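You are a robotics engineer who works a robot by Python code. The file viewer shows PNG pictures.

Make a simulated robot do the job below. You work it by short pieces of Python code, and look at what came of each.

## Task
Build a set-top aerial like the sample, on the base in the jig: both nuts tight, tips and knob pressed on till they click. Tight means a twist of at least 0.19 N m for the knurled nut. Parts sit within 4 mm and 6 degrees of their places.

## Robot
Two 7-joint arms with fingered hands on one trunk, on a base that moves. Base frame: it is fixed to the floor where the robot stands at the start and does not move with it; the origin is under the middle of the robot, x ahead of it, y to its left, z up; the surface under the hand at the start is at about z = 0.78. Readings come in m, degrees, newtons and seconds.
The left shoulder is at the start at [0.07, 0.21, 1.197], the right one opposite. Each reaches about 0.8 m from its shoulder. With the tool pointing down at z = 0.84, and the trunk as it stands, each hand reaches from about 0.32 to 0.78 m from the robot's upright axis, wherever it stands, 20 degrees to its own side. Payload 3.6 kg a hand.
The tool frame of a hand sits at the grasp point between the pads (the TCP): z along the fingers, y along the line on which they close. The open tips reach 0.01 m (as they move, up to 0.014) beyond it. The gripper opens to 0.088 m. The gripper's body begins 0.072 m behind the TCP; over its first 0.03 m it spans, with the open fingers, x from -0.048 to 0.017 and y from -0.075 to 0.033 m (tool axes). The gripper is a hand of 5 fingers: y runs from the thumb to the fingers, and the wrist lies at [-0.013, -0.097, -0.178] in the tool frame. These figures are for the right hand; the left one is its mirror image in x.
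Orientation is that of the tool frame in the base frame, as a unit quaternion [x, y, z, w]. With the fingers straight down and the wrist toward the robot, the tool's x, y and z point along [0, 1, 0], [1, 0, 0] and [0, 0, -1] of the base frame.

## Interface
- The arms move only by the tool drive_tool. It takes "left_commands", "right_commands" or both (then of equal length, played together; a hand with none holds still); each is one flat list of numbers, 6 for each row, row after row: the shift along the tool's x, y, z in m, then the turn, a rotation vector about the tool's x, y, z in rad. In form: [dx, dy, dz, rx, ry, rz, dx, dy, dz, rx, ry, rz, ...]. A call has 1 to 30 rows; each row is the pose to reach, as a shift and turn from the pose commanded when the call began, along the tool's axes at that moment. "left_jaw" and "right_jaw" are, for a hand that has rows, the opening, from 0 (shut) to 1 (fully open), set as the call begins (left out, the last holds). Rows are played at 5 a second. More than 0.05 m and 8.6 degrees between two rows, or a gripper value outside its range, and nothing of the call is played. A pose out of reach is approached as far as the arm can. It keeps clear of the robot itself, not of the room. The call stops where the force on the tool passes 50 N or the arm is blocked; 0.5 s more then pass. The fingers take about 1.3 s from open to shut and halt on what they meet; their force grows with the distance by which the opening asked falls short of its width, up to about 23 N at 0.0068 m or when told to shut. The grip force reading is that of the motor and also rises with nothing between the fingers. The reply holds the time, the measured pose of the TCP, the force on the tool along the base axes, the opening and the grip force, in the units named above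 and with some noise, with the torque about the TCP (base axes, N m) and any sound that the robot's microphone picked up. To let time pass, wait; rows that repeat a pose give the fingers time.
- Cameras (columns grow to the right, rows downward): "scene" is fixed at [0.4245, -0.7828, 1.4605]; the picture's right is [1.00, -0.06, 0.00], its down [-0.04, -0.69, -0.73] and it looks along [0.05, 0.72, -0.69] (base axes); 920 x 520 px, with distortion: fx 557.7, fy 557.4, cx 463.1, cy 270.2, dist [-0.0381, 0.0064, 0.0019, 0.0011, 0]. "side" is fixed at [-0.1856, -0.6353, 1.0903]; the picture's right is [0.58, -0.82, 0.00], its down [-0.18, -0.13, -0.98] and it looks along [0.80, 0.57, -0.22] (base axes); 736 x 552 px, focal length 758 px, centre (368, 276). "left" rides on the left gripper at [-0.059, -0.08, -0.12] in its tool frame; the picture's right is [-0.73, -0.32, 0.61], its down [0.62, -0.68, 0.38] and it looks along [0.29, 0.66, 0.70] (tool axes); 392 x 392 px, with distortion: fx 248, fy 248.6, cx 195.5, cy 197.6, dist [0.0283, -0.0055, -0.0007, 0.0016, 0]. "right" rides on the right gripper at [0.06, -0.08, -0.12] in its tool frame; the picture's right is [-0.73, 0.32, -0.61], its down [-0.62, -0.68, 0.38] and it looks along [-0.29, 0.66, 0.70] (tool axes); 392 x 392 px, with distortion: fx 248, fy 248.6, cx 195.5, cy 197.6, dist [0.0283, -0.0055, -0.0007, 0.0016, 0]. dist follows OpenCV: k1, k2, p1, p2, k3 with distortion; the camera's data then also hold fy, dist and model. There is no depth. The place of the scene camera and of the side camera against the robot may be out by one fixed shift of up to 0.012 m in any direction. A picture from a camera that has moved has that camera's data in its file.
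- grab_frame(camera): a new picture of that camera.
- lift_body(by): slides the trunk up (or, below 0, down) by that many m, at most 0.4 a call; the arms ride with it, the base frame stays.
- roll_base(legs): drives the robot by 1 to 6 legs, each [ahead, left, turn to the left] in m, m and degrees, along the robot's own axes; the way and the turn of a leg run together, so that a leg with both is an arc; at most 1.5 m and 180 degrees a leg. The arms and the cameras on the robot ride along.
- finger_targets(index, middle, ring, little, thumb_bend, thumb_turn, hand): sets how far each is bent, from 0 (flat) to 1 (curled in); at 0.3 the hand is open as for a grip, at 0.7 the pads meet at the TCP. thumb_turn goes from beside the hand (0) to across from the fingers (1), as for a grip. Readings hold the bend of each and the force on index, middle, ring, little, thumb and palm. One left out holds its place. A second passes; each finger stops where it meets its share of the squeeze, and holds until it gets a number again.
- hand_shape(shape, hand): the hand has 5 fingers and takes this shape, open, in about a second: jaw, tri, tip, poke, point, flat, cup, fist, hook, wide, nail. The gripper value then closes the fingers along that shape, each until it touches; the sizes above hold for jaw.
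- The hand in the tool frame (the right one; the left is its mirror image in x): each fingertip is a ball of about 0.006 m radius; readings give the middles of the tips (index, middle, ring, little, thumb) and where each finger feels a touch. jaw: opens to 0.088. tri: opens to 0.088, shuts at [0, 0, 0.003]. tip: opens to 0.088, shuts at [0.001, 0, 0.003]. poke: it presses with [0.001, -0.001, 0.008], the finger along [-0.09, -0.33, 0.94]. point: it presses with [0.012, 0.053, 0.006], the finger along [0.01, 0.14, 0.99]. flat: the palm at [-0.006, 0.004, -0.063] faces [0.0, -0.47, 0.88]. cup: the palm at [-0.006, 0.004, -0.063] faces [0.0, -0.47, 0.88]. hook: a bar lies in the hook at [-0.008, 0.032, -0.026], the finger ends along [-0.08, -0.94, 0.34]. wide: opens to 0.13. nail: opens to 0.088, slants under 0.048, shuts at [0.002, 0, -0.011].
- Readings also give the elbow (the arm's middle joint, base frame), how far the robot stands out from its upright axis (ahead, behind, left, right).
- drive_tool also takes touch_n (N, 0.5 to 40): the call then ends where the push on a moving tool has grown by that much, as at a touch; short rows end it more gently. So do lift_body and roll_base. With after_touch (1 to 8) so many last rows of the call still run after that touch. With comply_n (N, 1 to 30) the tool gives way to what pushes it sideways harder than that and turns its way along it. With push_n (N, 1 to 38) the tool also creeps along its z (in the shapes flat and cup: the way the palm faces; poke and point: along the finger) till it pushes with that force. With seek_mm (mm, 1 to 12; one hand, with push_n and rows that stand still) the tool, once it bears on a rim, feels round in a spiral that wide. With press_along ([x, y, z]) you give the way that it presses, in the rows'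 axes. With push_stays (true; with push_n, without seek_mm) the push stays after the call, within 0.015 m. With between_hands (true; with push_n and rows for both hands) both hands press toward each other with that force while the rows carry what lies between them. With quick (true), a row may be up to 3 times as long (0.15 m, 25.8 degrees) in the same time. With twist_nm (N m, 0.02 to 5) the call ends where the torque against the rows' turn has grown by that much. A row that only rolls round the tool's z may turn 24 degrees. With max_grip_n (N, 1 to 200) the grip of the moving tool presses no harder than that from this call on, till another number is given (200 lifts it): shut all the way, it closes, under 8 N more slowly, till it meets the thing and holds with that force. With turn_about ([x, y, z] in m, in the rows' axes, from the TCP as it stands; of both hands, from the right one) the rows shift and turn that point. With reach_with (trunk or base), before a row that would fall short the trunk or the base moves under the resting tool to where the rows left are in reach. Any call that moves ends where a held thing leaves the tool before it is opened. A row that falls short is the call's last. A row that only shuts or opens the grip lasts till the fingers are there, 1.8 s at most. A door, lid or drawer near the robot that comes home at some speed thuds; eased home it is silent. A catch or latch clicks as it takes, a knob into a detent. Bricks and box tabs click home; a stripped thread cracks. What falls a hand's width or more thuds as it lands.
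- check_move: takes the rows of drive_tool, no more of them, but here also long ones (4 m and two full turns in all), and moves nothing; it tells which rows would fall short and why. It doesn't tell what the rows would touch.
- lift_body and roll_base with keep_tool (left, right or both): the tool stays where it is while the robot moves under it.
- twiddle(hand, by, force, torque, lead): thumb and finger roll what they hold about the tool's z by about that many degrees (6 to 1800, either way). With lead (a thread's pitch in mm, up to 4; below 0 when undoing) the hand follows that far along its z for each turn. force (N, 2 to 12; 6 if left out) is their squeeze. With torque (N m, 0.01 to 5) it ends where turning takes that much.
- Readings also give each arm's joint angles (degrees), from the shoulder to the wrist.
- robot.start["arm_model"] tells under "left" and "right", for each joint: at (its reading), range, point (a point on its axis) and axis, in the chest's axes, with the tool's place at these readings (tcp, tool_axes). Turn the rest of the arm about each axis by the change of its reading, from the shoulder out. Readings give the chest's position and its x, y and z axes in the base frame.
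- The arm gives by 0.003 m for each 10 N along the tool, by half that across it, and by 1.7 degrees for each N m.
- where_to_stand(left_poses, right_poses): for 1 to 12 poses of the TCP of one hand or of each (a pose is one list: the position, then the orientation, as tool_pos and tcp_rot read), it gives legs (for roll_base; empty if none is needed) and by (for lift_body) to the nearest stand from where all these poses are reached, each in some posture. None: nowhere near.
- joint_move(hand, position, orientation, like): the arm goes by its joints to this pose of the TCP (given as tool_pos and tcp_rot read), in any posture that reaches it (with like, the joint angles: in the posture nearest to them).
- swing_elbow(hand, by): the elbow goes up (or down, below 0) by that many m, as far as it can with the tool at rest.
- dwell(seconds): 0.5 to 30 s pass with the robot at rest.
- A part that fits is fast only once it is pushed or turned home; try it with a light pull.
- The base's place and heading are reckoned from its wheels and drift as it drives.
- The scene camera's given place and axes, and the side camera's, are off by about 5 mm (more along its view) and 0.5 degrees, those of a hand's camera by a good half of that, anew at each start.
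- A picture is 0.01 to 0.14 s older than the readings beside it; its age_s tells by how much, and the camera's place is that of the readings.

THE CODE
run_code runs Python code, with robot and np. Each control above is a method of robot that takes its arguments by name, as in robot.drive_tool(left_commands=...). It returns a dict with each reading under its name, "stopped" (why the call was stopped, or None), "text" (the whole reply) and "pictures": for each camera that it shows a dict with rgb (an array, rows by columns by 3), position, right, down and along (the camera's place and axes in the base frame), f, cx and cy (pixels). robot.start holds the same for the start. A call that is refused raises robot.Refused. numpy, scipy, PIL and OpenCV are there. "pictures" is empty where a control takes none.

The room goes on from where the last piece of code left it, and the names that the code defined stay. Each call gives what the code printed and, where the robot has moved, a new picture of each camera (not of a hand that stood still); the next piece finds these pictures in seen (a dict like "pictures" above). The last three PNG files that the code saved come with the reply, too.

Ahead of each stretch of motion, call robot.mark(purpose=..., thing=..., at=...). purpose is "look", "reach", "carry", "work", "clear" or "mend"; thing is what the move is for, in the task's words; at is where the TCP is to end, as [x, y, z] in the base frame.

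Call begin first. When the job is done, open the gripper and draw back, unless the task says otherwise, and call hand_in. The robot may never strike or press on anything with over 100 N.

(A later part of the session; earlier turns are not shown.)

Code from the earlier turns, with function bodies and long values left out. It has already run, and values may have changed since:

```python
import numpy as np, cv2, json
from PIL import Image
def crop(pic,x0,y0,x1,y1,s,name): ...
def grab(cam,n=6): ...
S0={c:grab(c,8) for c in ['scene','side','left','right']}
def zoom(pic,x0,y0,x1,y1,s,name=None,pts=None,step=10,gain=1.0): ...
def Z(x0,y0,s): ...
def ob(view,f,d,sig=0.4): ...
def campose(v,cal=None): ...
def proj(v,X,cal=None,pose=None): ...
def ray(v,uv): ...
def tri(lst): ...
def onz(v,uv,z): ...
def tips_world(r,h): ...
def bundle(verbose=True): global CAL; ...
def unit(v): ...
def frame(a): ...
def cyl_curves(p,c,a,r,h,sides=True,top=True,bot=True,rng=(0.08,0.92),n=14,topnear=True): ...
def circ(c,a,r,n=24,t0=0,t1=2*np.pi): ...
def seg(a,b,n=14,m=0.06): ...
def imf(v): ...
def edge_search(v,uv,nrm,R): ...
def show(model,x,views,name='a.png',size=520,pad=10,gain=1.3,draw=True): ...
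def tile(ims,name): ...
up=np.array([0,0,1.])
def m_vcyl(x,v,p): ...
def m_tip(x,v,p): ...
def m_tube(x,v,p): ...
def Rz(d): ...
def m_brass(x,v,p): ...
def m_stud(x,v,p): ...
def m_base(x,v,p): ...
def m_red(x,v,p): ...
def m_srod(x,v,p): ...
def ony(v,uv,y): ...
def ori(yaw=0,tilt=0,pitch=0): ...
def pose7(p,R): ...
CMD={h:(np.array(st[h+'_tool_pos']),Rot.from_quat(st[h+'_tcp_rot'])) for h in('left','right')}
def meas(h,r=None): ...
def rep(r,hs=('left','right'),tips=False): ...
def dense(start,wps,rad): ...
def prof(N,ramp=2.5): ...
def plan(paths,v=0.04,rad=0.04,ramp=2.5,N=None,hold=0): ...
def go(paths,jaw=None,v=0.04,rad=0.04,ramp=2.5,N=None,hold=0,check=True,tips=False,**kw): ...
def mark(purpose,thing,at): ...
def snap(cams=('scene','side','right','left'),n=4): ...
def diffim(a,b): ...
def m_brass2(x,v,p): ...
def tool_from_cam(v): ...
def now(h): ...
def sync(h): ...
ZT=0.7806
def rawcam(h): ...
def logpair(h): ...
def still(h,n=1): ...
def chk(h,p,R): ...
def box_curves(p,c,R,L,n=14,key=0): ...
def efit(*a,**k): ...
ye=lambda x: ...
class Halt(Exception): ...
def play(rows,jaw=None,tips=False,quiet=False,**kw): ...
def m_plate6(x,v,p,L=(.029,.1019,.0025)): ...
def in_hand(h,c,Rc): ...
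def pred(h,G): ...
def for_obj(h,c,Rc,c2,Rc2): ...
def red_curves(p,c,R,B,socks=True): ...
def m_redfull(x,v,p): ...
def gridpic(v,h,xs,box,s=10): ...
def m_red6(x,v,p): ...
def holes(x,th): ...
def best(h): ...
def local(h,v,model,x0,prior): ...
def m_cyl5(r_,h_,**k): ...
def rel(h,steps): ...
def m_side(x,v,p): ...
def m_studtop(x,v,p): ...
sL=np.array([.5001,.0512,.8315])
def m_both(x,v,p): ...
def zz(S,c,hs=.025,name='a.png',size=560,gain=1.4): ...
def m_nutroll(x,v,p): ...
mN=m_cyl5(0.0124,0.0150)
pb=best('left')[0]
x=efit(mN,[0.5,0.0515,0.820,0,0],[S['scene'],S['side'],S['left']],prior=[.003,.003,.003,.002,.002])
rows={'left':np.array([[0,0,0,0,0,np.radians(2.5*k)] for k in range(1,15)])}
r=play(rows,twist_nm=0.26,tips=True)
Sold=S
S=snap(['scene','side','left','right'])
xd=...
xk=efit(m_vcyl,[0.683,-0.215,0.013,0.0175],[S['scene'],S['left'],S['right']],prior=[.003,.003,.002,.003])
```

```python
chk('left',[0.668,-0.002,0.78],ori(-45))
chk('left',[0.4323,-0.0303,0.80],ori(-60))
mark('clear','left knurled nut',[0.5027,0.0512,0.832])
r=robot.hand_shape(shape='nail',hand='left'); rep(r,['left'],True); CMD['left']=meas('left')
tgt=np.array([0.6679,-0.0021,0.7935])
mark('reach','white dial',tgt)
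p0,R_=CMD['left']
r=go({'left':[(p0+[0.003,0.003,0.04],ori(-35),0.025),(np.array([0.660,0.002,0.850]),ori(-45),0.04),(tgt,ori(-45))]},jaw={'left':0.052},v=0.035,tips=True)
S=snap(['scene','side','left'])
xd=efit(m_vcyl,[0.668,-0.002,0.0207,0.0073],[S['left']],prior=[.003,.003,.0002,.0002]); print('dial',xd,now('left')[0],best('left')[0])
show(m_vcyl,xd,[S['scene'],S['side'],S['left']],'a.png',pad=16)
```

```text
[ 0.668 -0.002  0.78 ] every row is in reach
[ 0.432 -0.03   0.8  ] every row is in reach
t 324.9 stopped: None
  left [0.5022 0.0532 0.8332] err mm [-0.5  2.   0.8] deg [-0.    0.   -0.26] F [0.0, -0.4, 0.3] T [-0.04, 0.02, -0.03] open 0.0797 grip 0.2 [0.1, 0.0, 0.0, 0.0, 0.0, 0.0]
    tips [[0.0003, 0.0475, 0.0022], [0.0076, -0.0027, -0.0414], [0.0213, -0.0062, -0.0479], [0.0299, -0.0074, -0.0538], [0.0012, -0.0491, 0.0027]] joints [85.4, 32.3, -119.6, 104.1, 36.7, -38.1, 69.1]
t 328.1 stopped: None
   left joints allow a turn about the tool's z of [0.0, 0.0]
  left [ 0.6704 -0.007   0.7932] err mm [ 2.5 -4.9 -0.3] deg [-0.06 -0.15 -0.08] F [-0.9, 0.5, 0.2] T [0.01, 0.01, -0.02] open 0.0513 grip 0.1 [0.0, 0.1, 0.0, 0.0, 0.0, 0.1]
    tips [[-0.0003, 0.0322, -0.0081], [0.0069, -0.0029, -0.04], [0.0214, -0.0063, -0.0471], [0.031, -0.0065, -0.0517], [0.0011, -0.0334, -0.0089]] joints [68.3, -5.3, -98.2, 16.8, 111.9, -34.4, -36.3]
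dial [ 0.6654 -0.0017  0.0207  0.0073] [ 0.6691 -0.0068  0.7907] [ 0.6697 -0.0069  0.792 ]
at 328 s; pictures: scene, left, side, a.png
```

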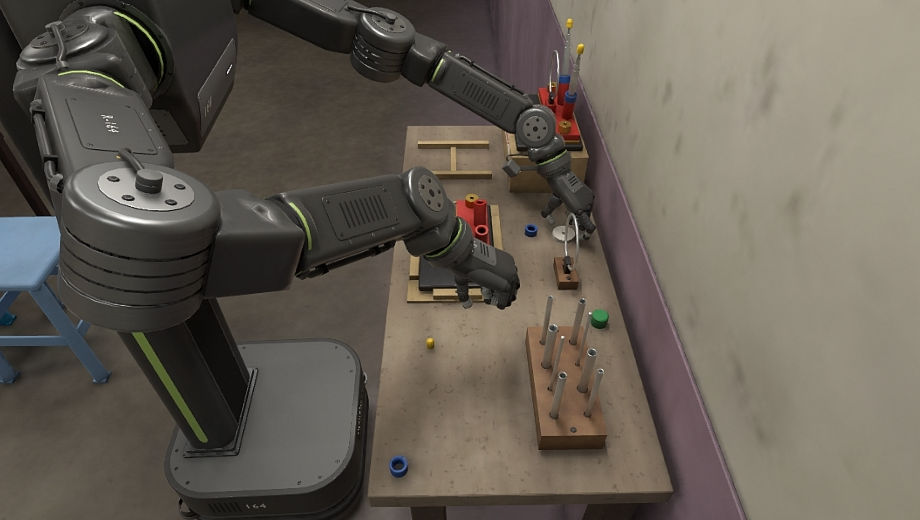

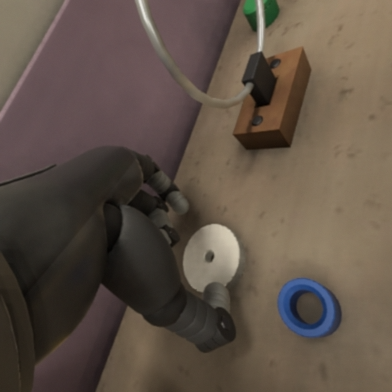

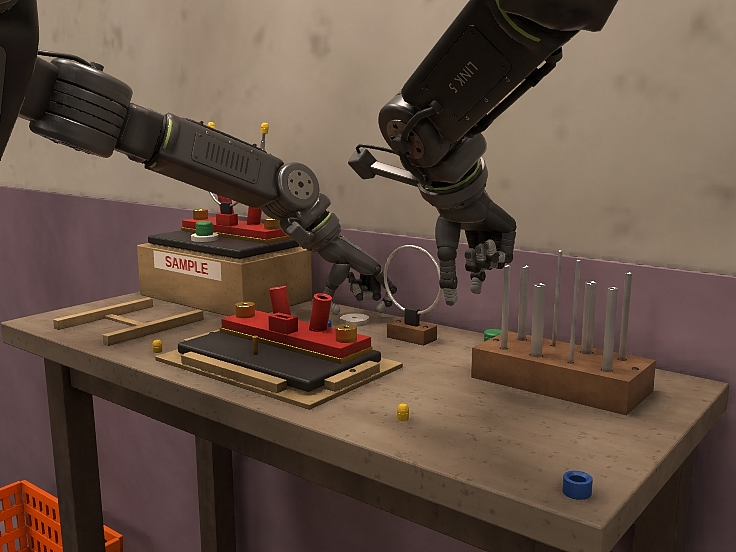

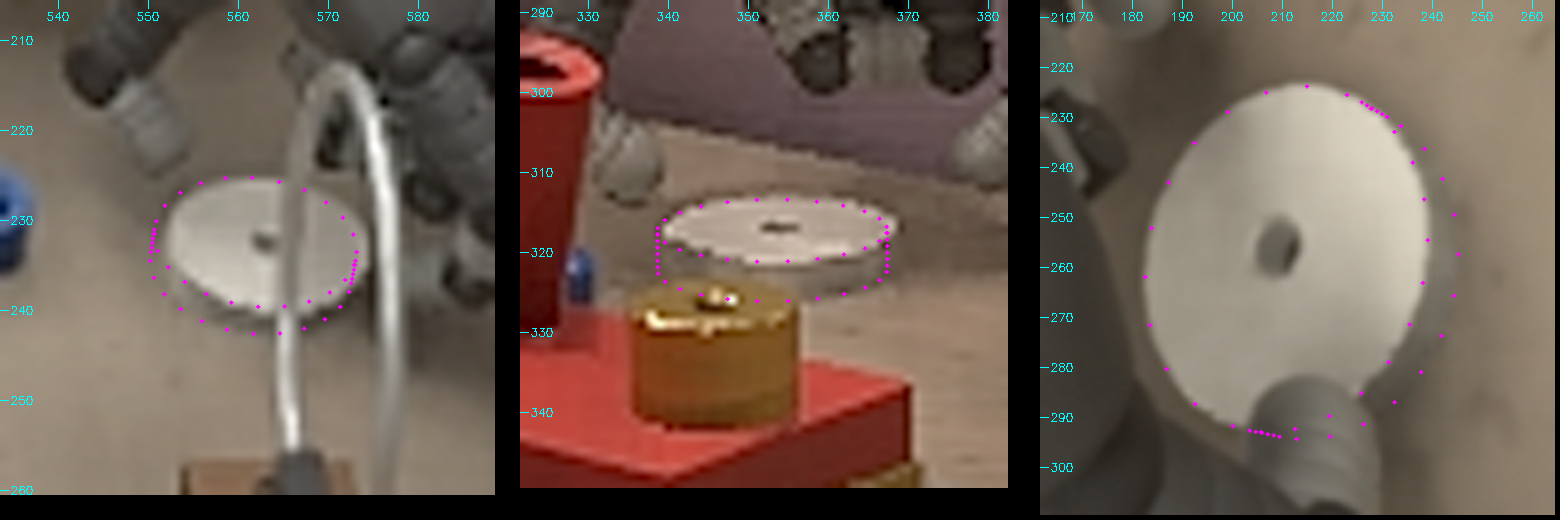

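```python
mark('reach','white dial',[0.668,-0.002,0.78])
rows=rel('left',[[-0.0016,0.003,-0.002],[-0.0024,0.0045,-0.006],[-0.0024,0.0045,-0.0095]])
print(robot.check_move(left_commands=[float(a) for a in rows['left'].ravel()])['text'][:300])
r=play(rows,tips=True)
S=snap(['scene','side','left'])
xd=efit(m_vcyl,[0.668,-0.002,0.0207,0.0073],[S['left']],prior=[.003,.003,.0002,.0002]); print('dial',xd,now('left')[0],best('left')[0])
show(m_vcyl,xd,[S['scene'],S['side'],S['left']],'a.png',pad=16)
```

```text
every row is in reach
left fingertips at the last pose, as now bent (base frame): [[0.688, -0.022, 0.792], [0.668, 0.008, 0.823], [0.676, 0.02, 0.831], [0.683, 0.028, 0.836], [0.643, 0.025, 0.793]]
t 329.4 stopped: None
   left joints allow a turn about the tool's z of [0.0, 0.0]
  left [ 0.6693 -0.0019  0.7833] err mm [ 3.8 -4.3 -0.7] deg [-0.11 -0.04 -0.08] F [-0.3, -1.0, -0.1] T [-0.01, 0.0, -0.01] open 0.0513 grip 0.0 [0.0, 0.0, 0.0, 0.1, 0.0, 0.0]
    tips [[-0.0003, 0.0322, -0.0081], [0.0069, -0.0029, -0.04], [0.0214, -0.0063, -0.0471], [0.031, -0.0065, -0.0517], [0.0011, -0.0334, -0.0089]] joints [66.8, -6.7, -95.9, 12.6, 113.1, -34.9, -41.0]
dial [ 0.6665 -0.0017  0.0209  0.0073] [ 0.6672 -0.0007  0.7826] [ 0.6683 -0.0013  0.7829]
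at 329 s; pictures: scene, left, side, a.png
```

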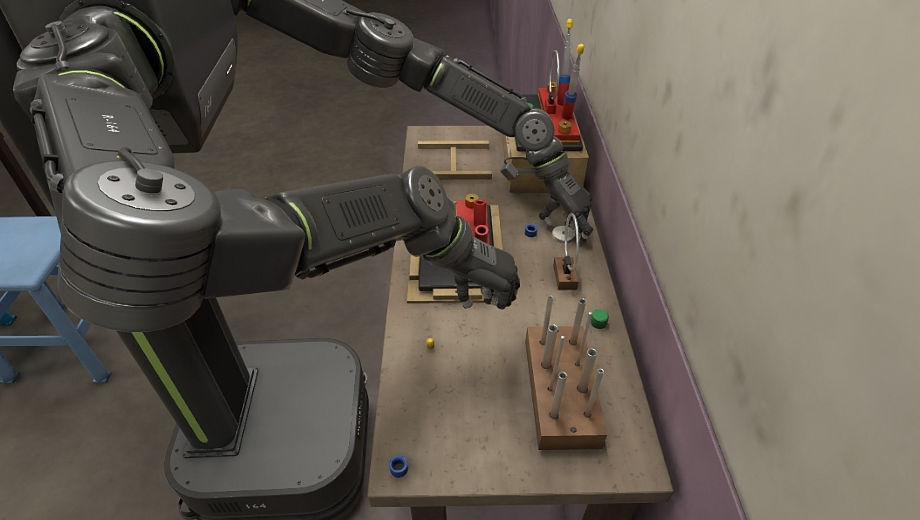

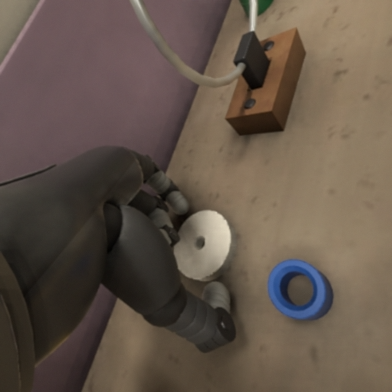

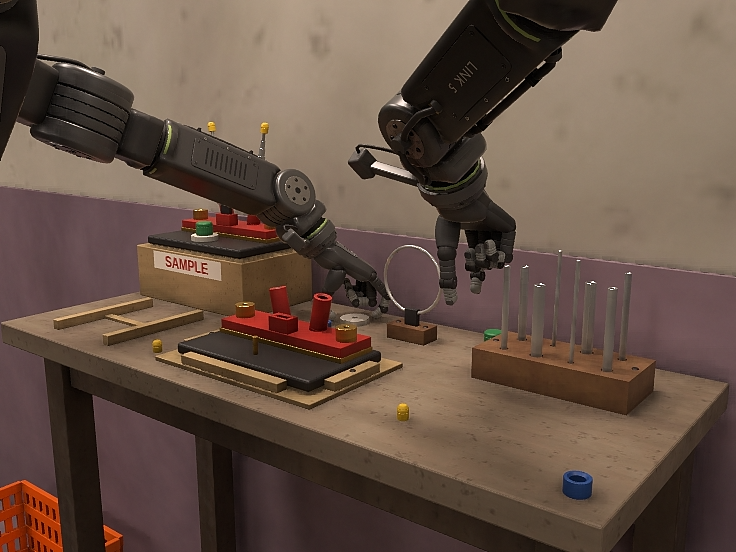

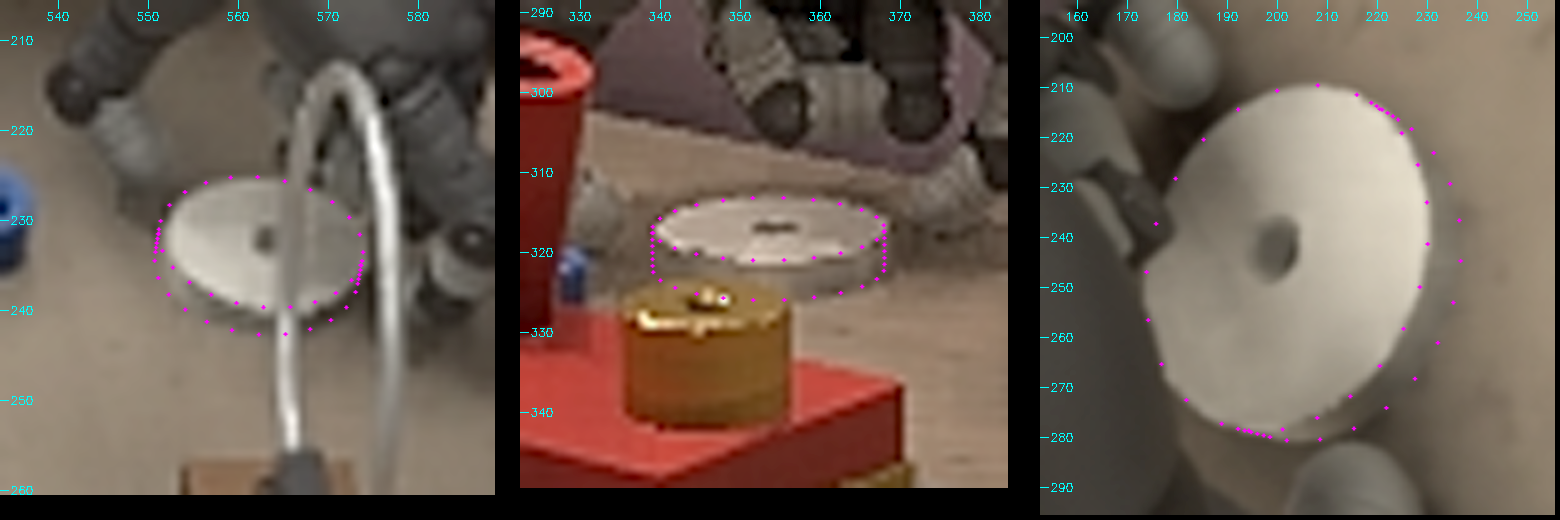

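```python
r=play(still('left',7),jaw={'left':0.046},push_n=3,tips=True)
r=play(still('left',5),jaw={'left':0.0},push_n=3,max_grip_n=6,tips=True)
S=snap(['scene','side','left'])
mD=m_cyl5(0.0207,0.0073)
xd=efit(mD,[0.6675,-0.002,ZT,0,0],[S['left'],S['scene'],S['side']],prior=[.003,.003,.001,.005,.005]); print('dial',xd,now('left')[0],best('left')[0])
show(mD,xd,[S['scene'],S['side'],S['left']],'a.png',pad=16)
```

```text
t 330.4 stopped: None
   left_mean force [-0.13, 0.01, 0.01]
   left hand out of reach, approached as far as the arm can row 2 (row 2: the arm is stretched; short by 0.0 m and 0.0 degrees)
   right_mean force [-0.12, 0.23, 0.04]
   left joints allow a turn about the tool's z of [0.0, 0.0]
  left [ 0.6674 -0.0006  0.7807] err mm [ 1.9 -3.  -3.3] deg [-0.11 -0.04 -0.08] F [0.4, -0.2, -0.4] T [-0.01, 0.03, 0.01] open 0.0459 grip 0.0 [0.0, 0.0, 0.0, 0.0, 0.0, 0.0]
    tips [[0.0002, 0.0291, -0.0108], [0.0067, -0.0027, -0.039], [0.0214, -0.0063, -0.0471], [0.031, -0.0065, -0.0517], [0.0006, -0.0299, -0.011]] joints [66.5, -6.7, -95.8, 12.6, 112.9, -34.6, -41.0]
t 332.5 stopped: None
   left_mean force [0.14, 0.56, 3.32]
   left_touch [[0.001, 0.0206, -0.0068], None, None, None, [-0.0007, -0.0204, -0.0083]]
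   right_mean force [0.06, 0.04, 0.25]
   left joints allow a turn about the tool's z of [0.0, 0.0]
  left [ 0.6672 -0.0014  0.7796] err mm [-0.2 -0.8 -1.1] deg [ 0.04 -0.11  0.  ] F [0.2, 0.5, 4.1] T [0.01, 0.04, -0.02] open 0.0367 grip 4.8 [4.0, 0.0, 0.1, 0.1, 4.8, 0.0]
    tips [[-0.0001, 0.0245, -0.0106], [0.0074, -0.0024, -0.0471], [0.021, -0.0048, -0.0519], [0.0304, -0.005, -0.0567], [-0.0001, -0.0248, -0.0103]] joints [66.5, -6.7, -95.8, 12.7, 112.7, -34.6, -40.8]
dial [ 0.6657 -0.0017  0.7803 -0.0024 -0.0013] [ 0.6665 -0.0022  0.7791] [ 0.6669 -0.0018  0.7793]
at 332 s; pictures: scene, left, side, a.png
```

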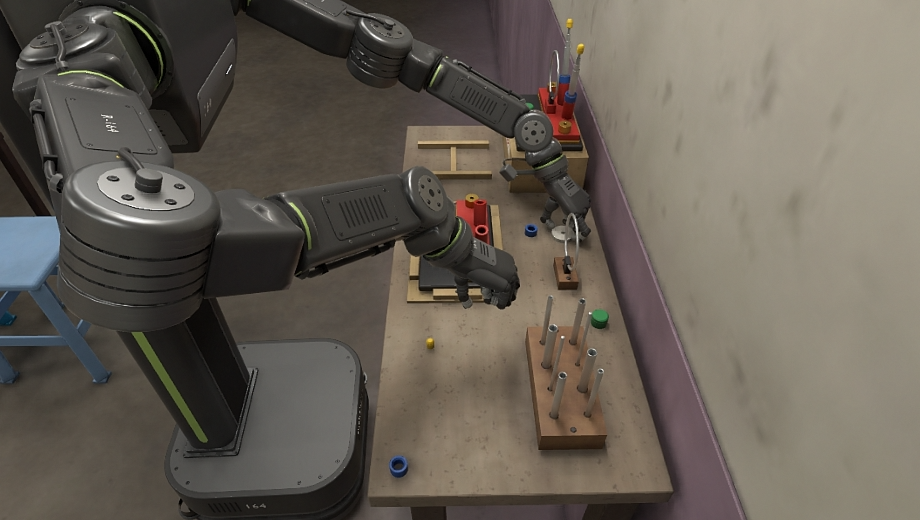

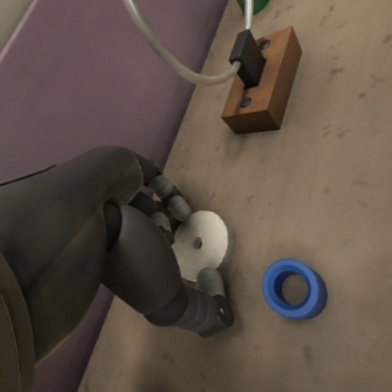

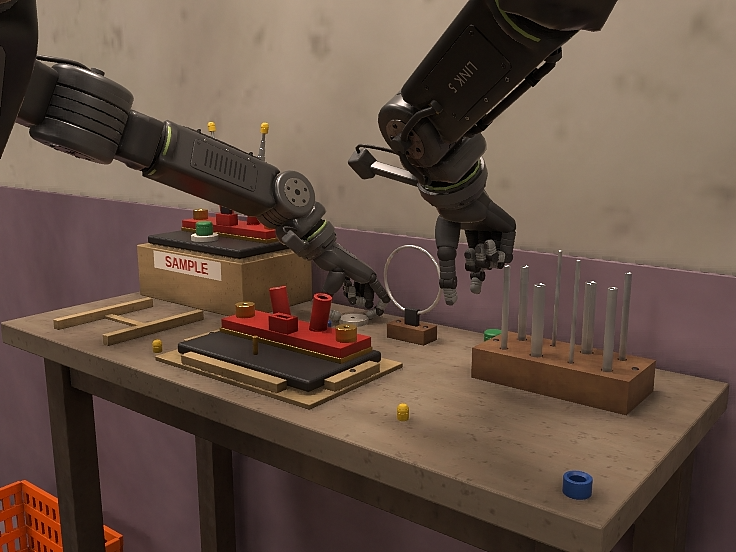

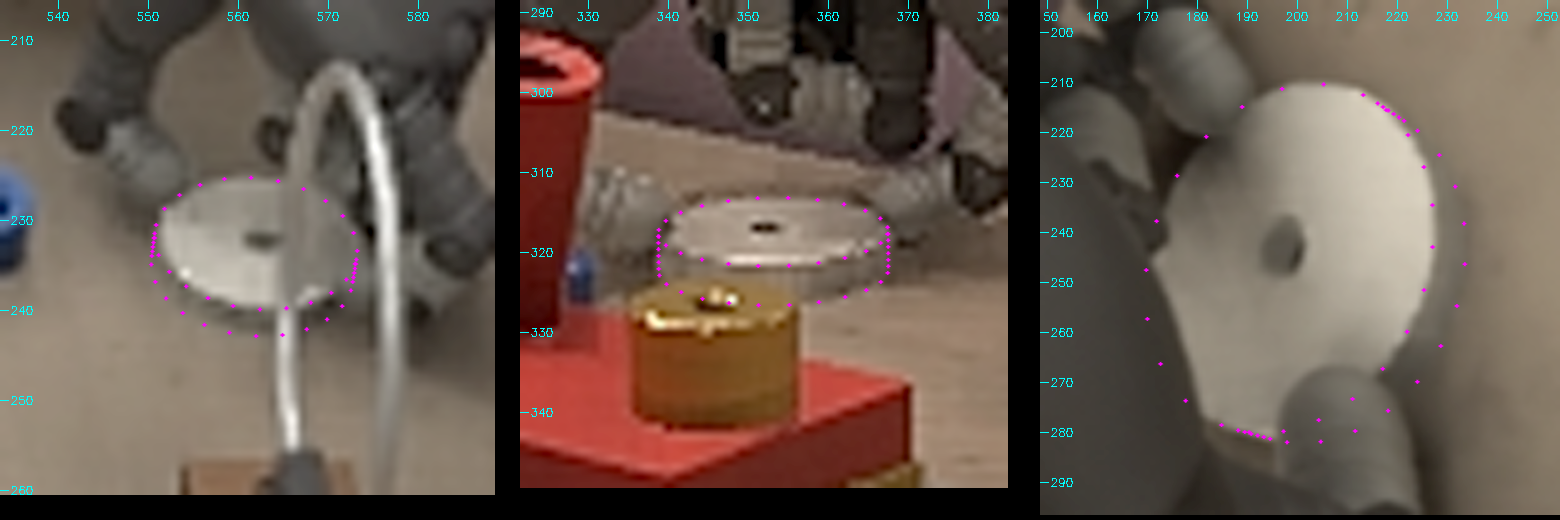

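```python
mark('mend','white dial',[0.666,-0.002,0.776])
rows=rel('left',[[0,0,0.0005,0,0,0],[-0.0003,0,0.0005,0,0,3],[-0.0007,0,0,0,0,8],[-0.001,0,-0.001,0,0,13]])
print(robot.check_move(left_commands=[float(a) for a in rows['left'].ravel()])['text'][:300])
r=play(rows,jaw={'left':0.047},tips=True)
r=play(still('left',5),push_n=3,tips=True)
S=snap(['scene','side','left'])
xd=efit(mD,[0.666,-0.002,ZT,0,0],[S['left'],S['scene'],S['side']],prior=[.003,.003,.001,.001,.001]); print('dial',xd,now('left')[0],best('left')[0])
show(mD,xd,[S['scene'],S['side'],S['left']],'a.png',pad=16)
```

```text
every row is in reach
left fingertips at the last pose, as now bent (base frame): [[0.684, -0.014, 0.79], [0.666, 0.007, 0.826], [0.671, 0.02, 0.831], [0.675, 0.028, 0.836], [0.643, 0.013, 0.79]]
t 335.4 stopped: None
   left joints allow a turn about the tool's z of [0.0, 0.0]
  left [ 0.6638 -0.0016  0.7789] err mm [-2.4 -0.2  0.3] deg [-0.28  0.25 -0.03] F [0.1, -0.4, -0.5] T [-0.02, -0.01, 0.01] open 0.047 grip 0.1 [0.1, 0.1, 0.0, 0.1, 0.2, 0.1]
    tips [[0.0003, 0.029, -0.0113], [0.0066, -0.0028, -0.0401], [0.0206, -0.0062, -0.0466], [0.0312, -0.0068, -0.052], [-0.0003, -0.0306, -0.0111]] joints [71.8, 1.0, -113.1, 34.7, 94.3, -24.6, 6.7]
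t 336.8 stopped: None
   left_mean force [-0.42, 0.21, 1.5]
   left_touch [None, None, None, None, [0.003, -0.0272, -0.0038]]
   right_mean force [-0.09, -0.14, 0.04]
   left joints allow a turn about the tool's z of [0.0, 0.0]
  left [ 0.6638 -0.0014  0.776 ] err mm [-2.4 -0.  -2.6] deg [-0.18  0.3   0.23] F [-0.7, 1.1, 3.5] T [0.03, 0.08, -0.03] open 0.047 grip 0.1 [0.0, 0.0, 0.0, 0.1, 3.5, 0.0]
    tips [[0.0003, 0.029, -0.0113], [0.0066, -0.0028, -0.0401], [0.0206, -0.0062, -0.0466], [0.0312, -0.0068, -0.052], [-0.0003, -0.0306, -0.0111]] joints [71.0, 0.5, -112.2, 33.2, 95.0, -24.9, 5.0]
dial [ 0.6662 -0.0006  0.78   -0.002  -0.0018] [ 0.6636 -0.001   0.7755] [ 0.6637 -0.0012  0.7757]
at 337 s; pictures: scene, left, side, a.png
```

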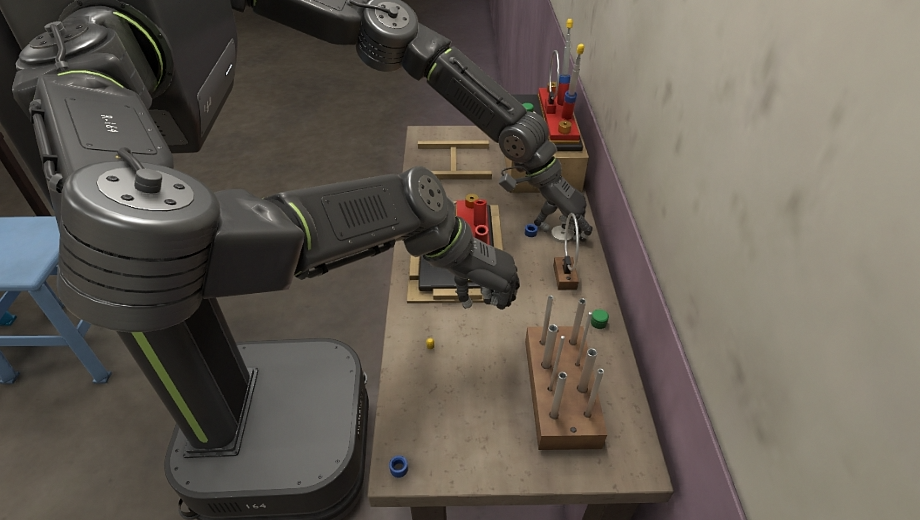

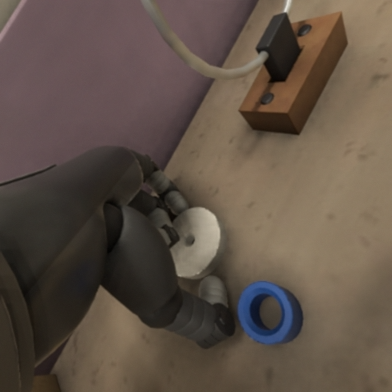

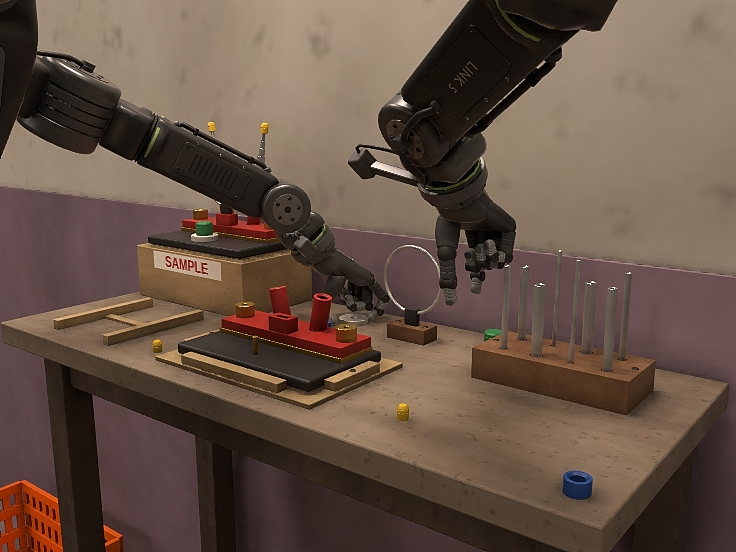

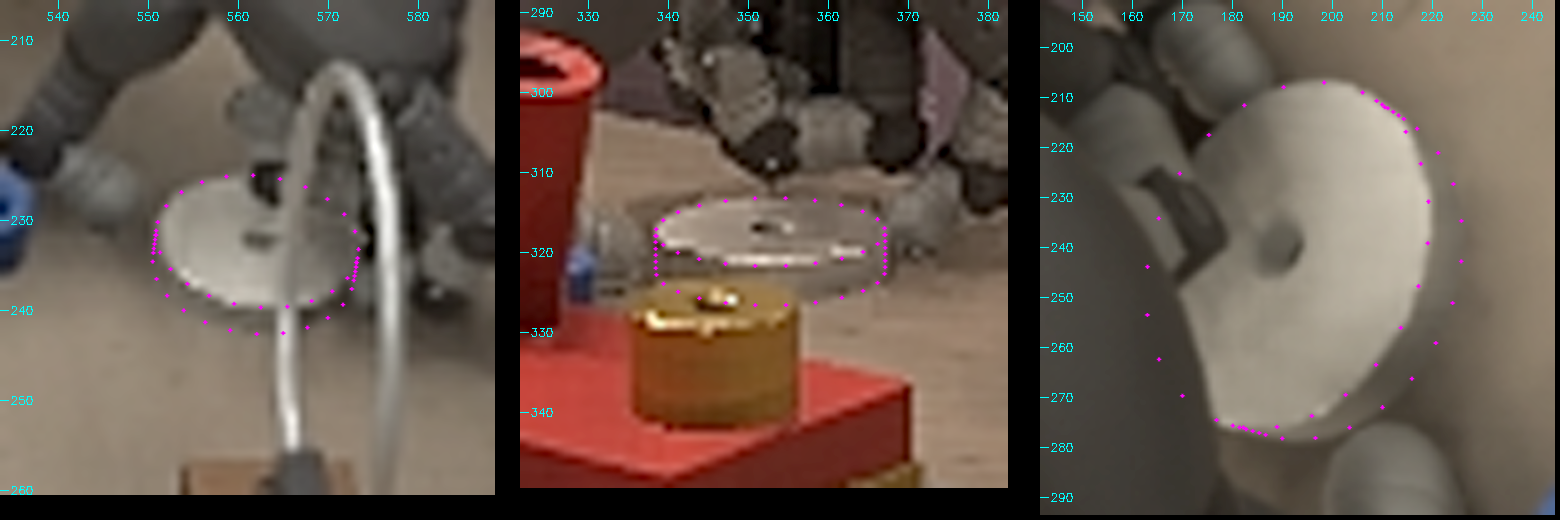

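```python
mark('reach','white dial',[0.665,-0.0005,0.776])
r=play(rel('left',[[0.001,0.001,0]]*5),jaw={'left':0.0},push_n=3,max_grip_n=5,tips=True)
S=snap(['scene','side','left'])
xd=efit(mD,[0.666,-0.001,ZT,0,0],[S['left'],S['scene'],S['side']],prior=[.003,.003,.001,.003,.003]); print('dial',xd,now('left')[0],best('left')[0])
show(mD,xd,[S['scene'],S['side'],S['left']],'a.png',pad=16)
```

```text
t 338.4 stopped: None
   left_mean force [0.34, -0.33, 2.77]
   left_touch [[-0.0038, 0.0211, -0.0092], None, None, None, [-0.0001, -0.0216, -0.0101]]
   right_mean force [0.17, 0.16, 0.03]
   left joints allow a turn about the tool's z of [0.0, 0.0]
  left [ 0.6658 -0.0003  0.7743] err mm [ 1.   0.1 -1.7] deg [ 0.27 -0.24  0.  ] F [0.2, 1.0, 3.3] T [-0.05, -0.05, -0.01] open 0.0372 grip 4.8 [8.1, 0.0, 0.1, 0.0, 5.4, 0.0]
    tips [[-0.0009, 0.0238, -0.0098], [0.0071, -0.0029, -0.0466], [0.0204, -0.0061, -0.0513], [0.0307, -0.0057, -0.0565], [-0.0019, -0.0248, -0.012]] joints [70.8, 0.2, -112.1, 32.5, 94.9, -24.9, 4.6]
dial [ 0.6647 -0.0004  0.7807  0.0003 -0.0016] [ 0.6654 -0.0012  0.7758] [ 0.6656 -0.0007  0.775 ]
at 338 s; pictures: scene, left, side, a.png
```

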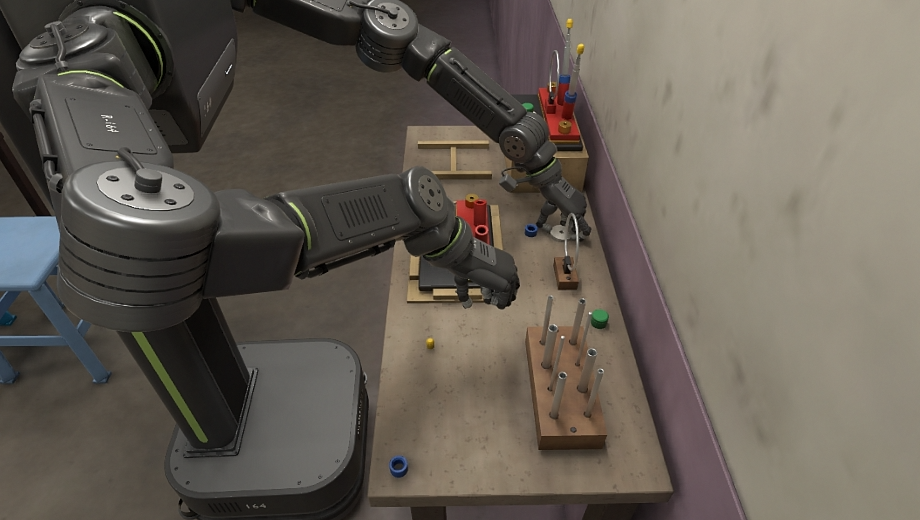

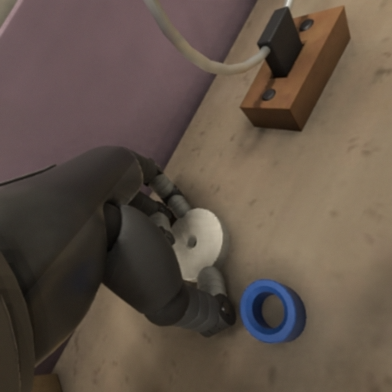

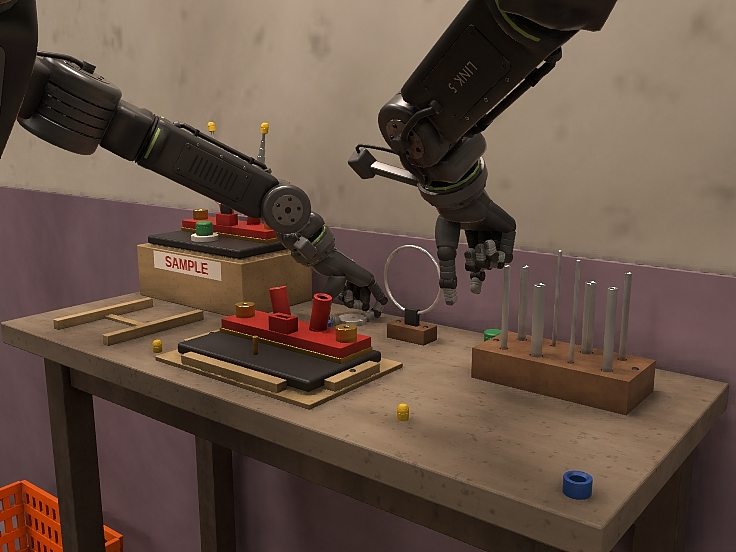

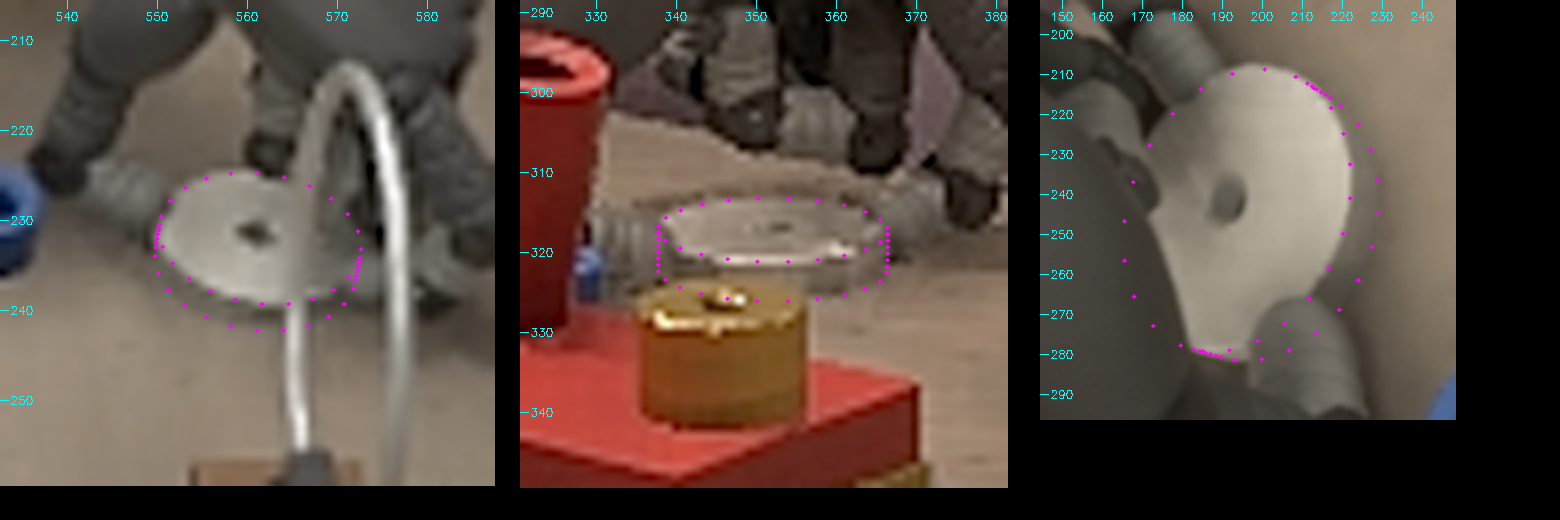

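```python
mark('carry','white dial',[0.4323,-0.0303,0.825])
r=play(rel('left',[[0,0,0.003],[0,0,0.009],[0,0,0.017],[0,0,0.025],[0,0,0.033]]),tips=True)
S=snap(['scene','side','left'])
pb=best('left')[0]
xd=efit(mD,[pb[0]-0.0008,pb[1]+0.0003,pb[2]+0.0055,0,0],[S['left'],S['scene'],S['side']],prior=[.003,.003,.002,.01,.01]); print('dial',xd,now('left')[0],best('left')[0])
show(mD,xd,[S['scene'],S['side'],S['left']],'a.png',pad=16)
```

```text
t 340.0 stopped: None
   left_touch [[-0.0012, 0.0196, -0.0105], None, None, None, [-0.0003, -0.0197, -0.0101]]
   left joints allow a turn about the tool's z of [0.0, 0.0]
  left [ 0.6624 -0.001   0.8064] err mm [-3.4 -0.7 -0.9] deg [ 0.1   0.06 -0.1 ] F [-0.2, -1.1, -0.3] T [0.02, -0.01, 0.0] open 0.0368 grip 4.6 [4.6, 0.1, 0.0, 0.0, 4.6, 0.0]
    tips [[-0.0009, 0.0238, -0.0098], [0.0071, -0.0029, -0.0466], [0.0209, -0.0048, -0.0528], [0.0302, -0.0056, -0.0583], [-0.0019, -0.0248, -0.012]] joints [77.0, 4.3, -115.5, 43.8, 89.0, -26.1, 16.4]
dial [ 0.6631 -0.0009  0.8121  0.0006 -0.0034] [ 0.6635 -0.0014  0.8067] [ 0.663  -0.0012  0.8065]
at 340 s; pictures: scene, left, side, a.png
```

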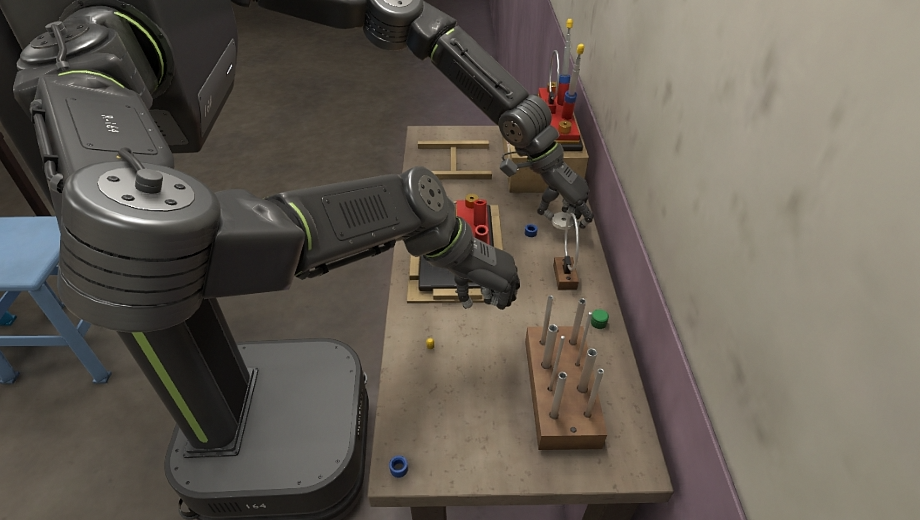

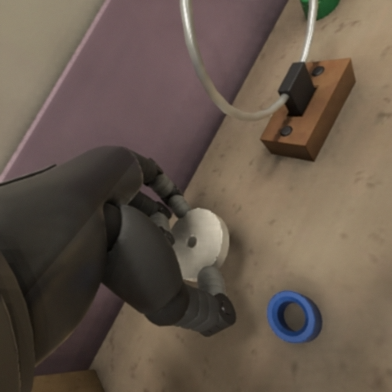

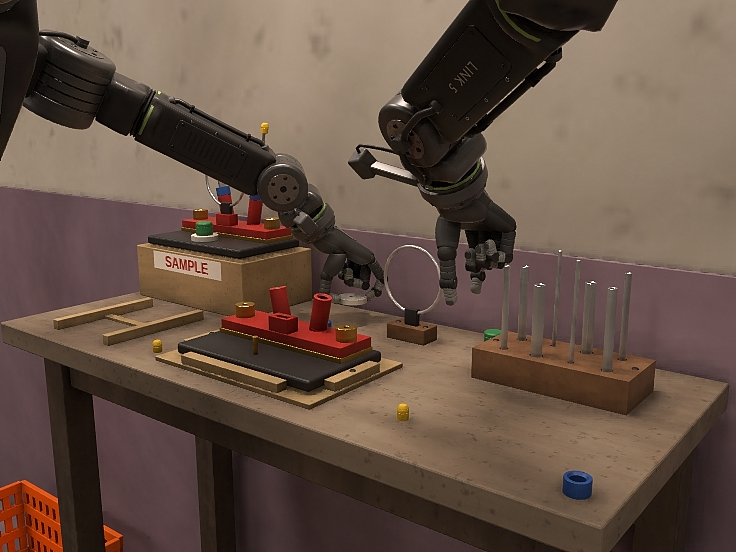

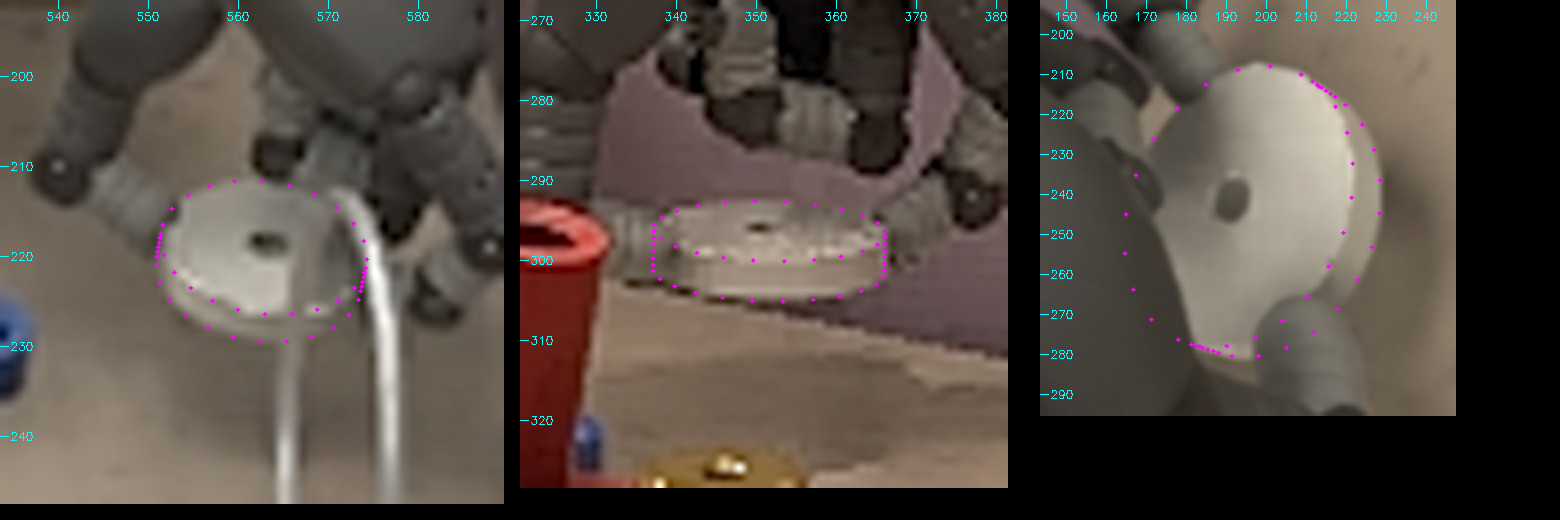

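```python
tgt=np.array([0.4328,-0.0310,0.850])
p0,R_=CMD['left']; off=p0-best('left')[0]; print(off)
path={'left':[(np.array([0.645,-0.002,0.890]),ori(-34),0.05),(np.array([0.440,-0.030,0.892]),ori(-66),0.03),(tgt,ori(-68))]}
rows=plan(path,v=0.035); print(len(rows['left']),robot.check_move(left_commands=[float(a) for a in rows['left'].ravel()])['text'][:400])
```

```text
[0.0028 0.0009 0.0008]
12 every row is in reach
left fingertips at the last pose, as now bent (base frame): [[0.44, -0.052, 0.861], [0.437, -0.024, 0.897], [0.449, -0.017, 0.903], [0.457, -0.013, 0.908], [0.421, -0.007, 0.862]]
at 340 s; pictures: scene, side
```

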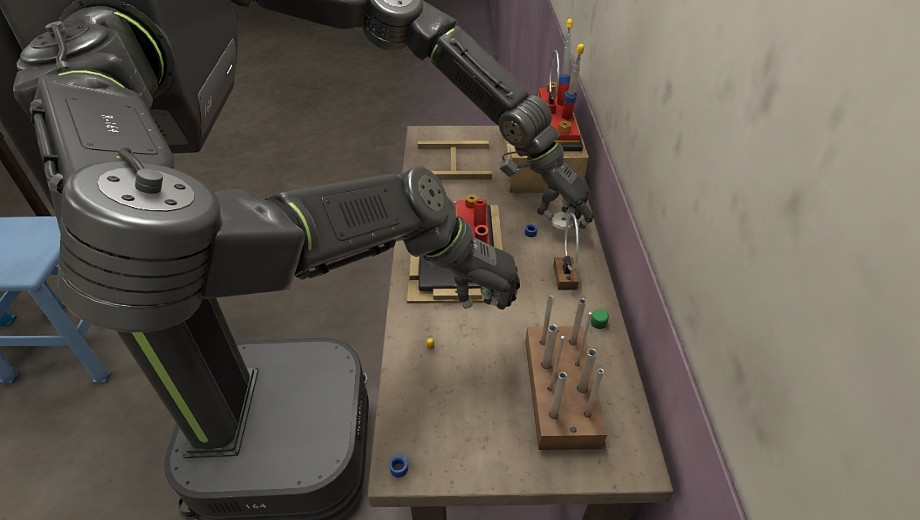

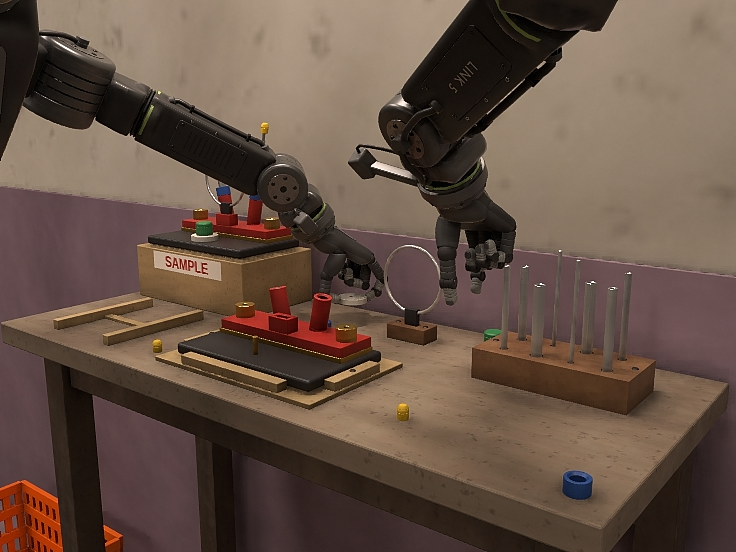

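```python
mark('carry','white dial',[0.4328,-0.0310,0.850])
tgt=np.array([0.4348,-0.0315,0.850])
path={'left':[(np.array([0.645,-0.002,0.890]),ori(-34),0.05),(np.array([0.442,-0.030,0.892]),ori(-66),0.03),(tgt,ori(-68))]}
r=go(path,v=0.03,tips=True)
S=snap(['scene','side','left'])
pb=best('left')[0]
xd=efit(mD,[pb[0],pb[1],pb[2]+0.0056,0,0],[S['left'],S['side']],prior=[.003,.003,.002,.01,.01]); print('dial',xd,now('left')[0],best('left')[0])
show(mD,xd,[S['side'],S['left']],'a.png',pad=16)
def m_sp(x,v,p): return cyl_curves(p,np.array([x[0],x[1],0.8026]),up,x[2],x[3],n=8,bot=False)
xs=efit(m_sp,[0.4328,-0.031,0.00275,0.021],[S['left'],S['side']],prior=[.002,.002,.0003,.001]); print('spindle',xs)
show(m_sp,xs,[S['side'],S['left']],'b.png',pad=10)
```

```text
t 343.8 stopped: None
   left_touch [[-0.002, 0.0203, -0.0111], None, None, None, [0.0004, -0.0202, -0.0114]]
   left joints allow a turn about the tool's z of [10.0, -160.0]
  left [ 0.4352 -0.0302  0.8492] err mm [ 0.4  1.3 -0.8] deg [-0.  -0.  -0.1] F [-0.4, -0.1, 0.2] T [-0.04, -0.02, -0.01] open 0.0368 grip 5.1 [4.6, 0.0, 0.0, 0.0, 4.5, 0.0]
    tips [[-0.0009, 0.0238, -0.0098], [0.0071, -0.0029, -0.0466], [0.0209, -0.0048, -0.0528], [0.0302, -0.0056, -0.0583], [-0.0019, -0.0248, -0.012]] joints [87.6, 24.8, -119.7, 106.5, 55.1, -27.5, 34.5]
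dial [ 0.433  -0.0285  0.8547 -0.0004 -0.0028] [ 0.4334 -0.0293  0.8492] [ 0.4343 -0.0298  0.8492]
spindle [ 0.4321 -0.0314  0.0031  0.0203]
at 344 s; pictures: scene, left, side, a.png, b.png
```

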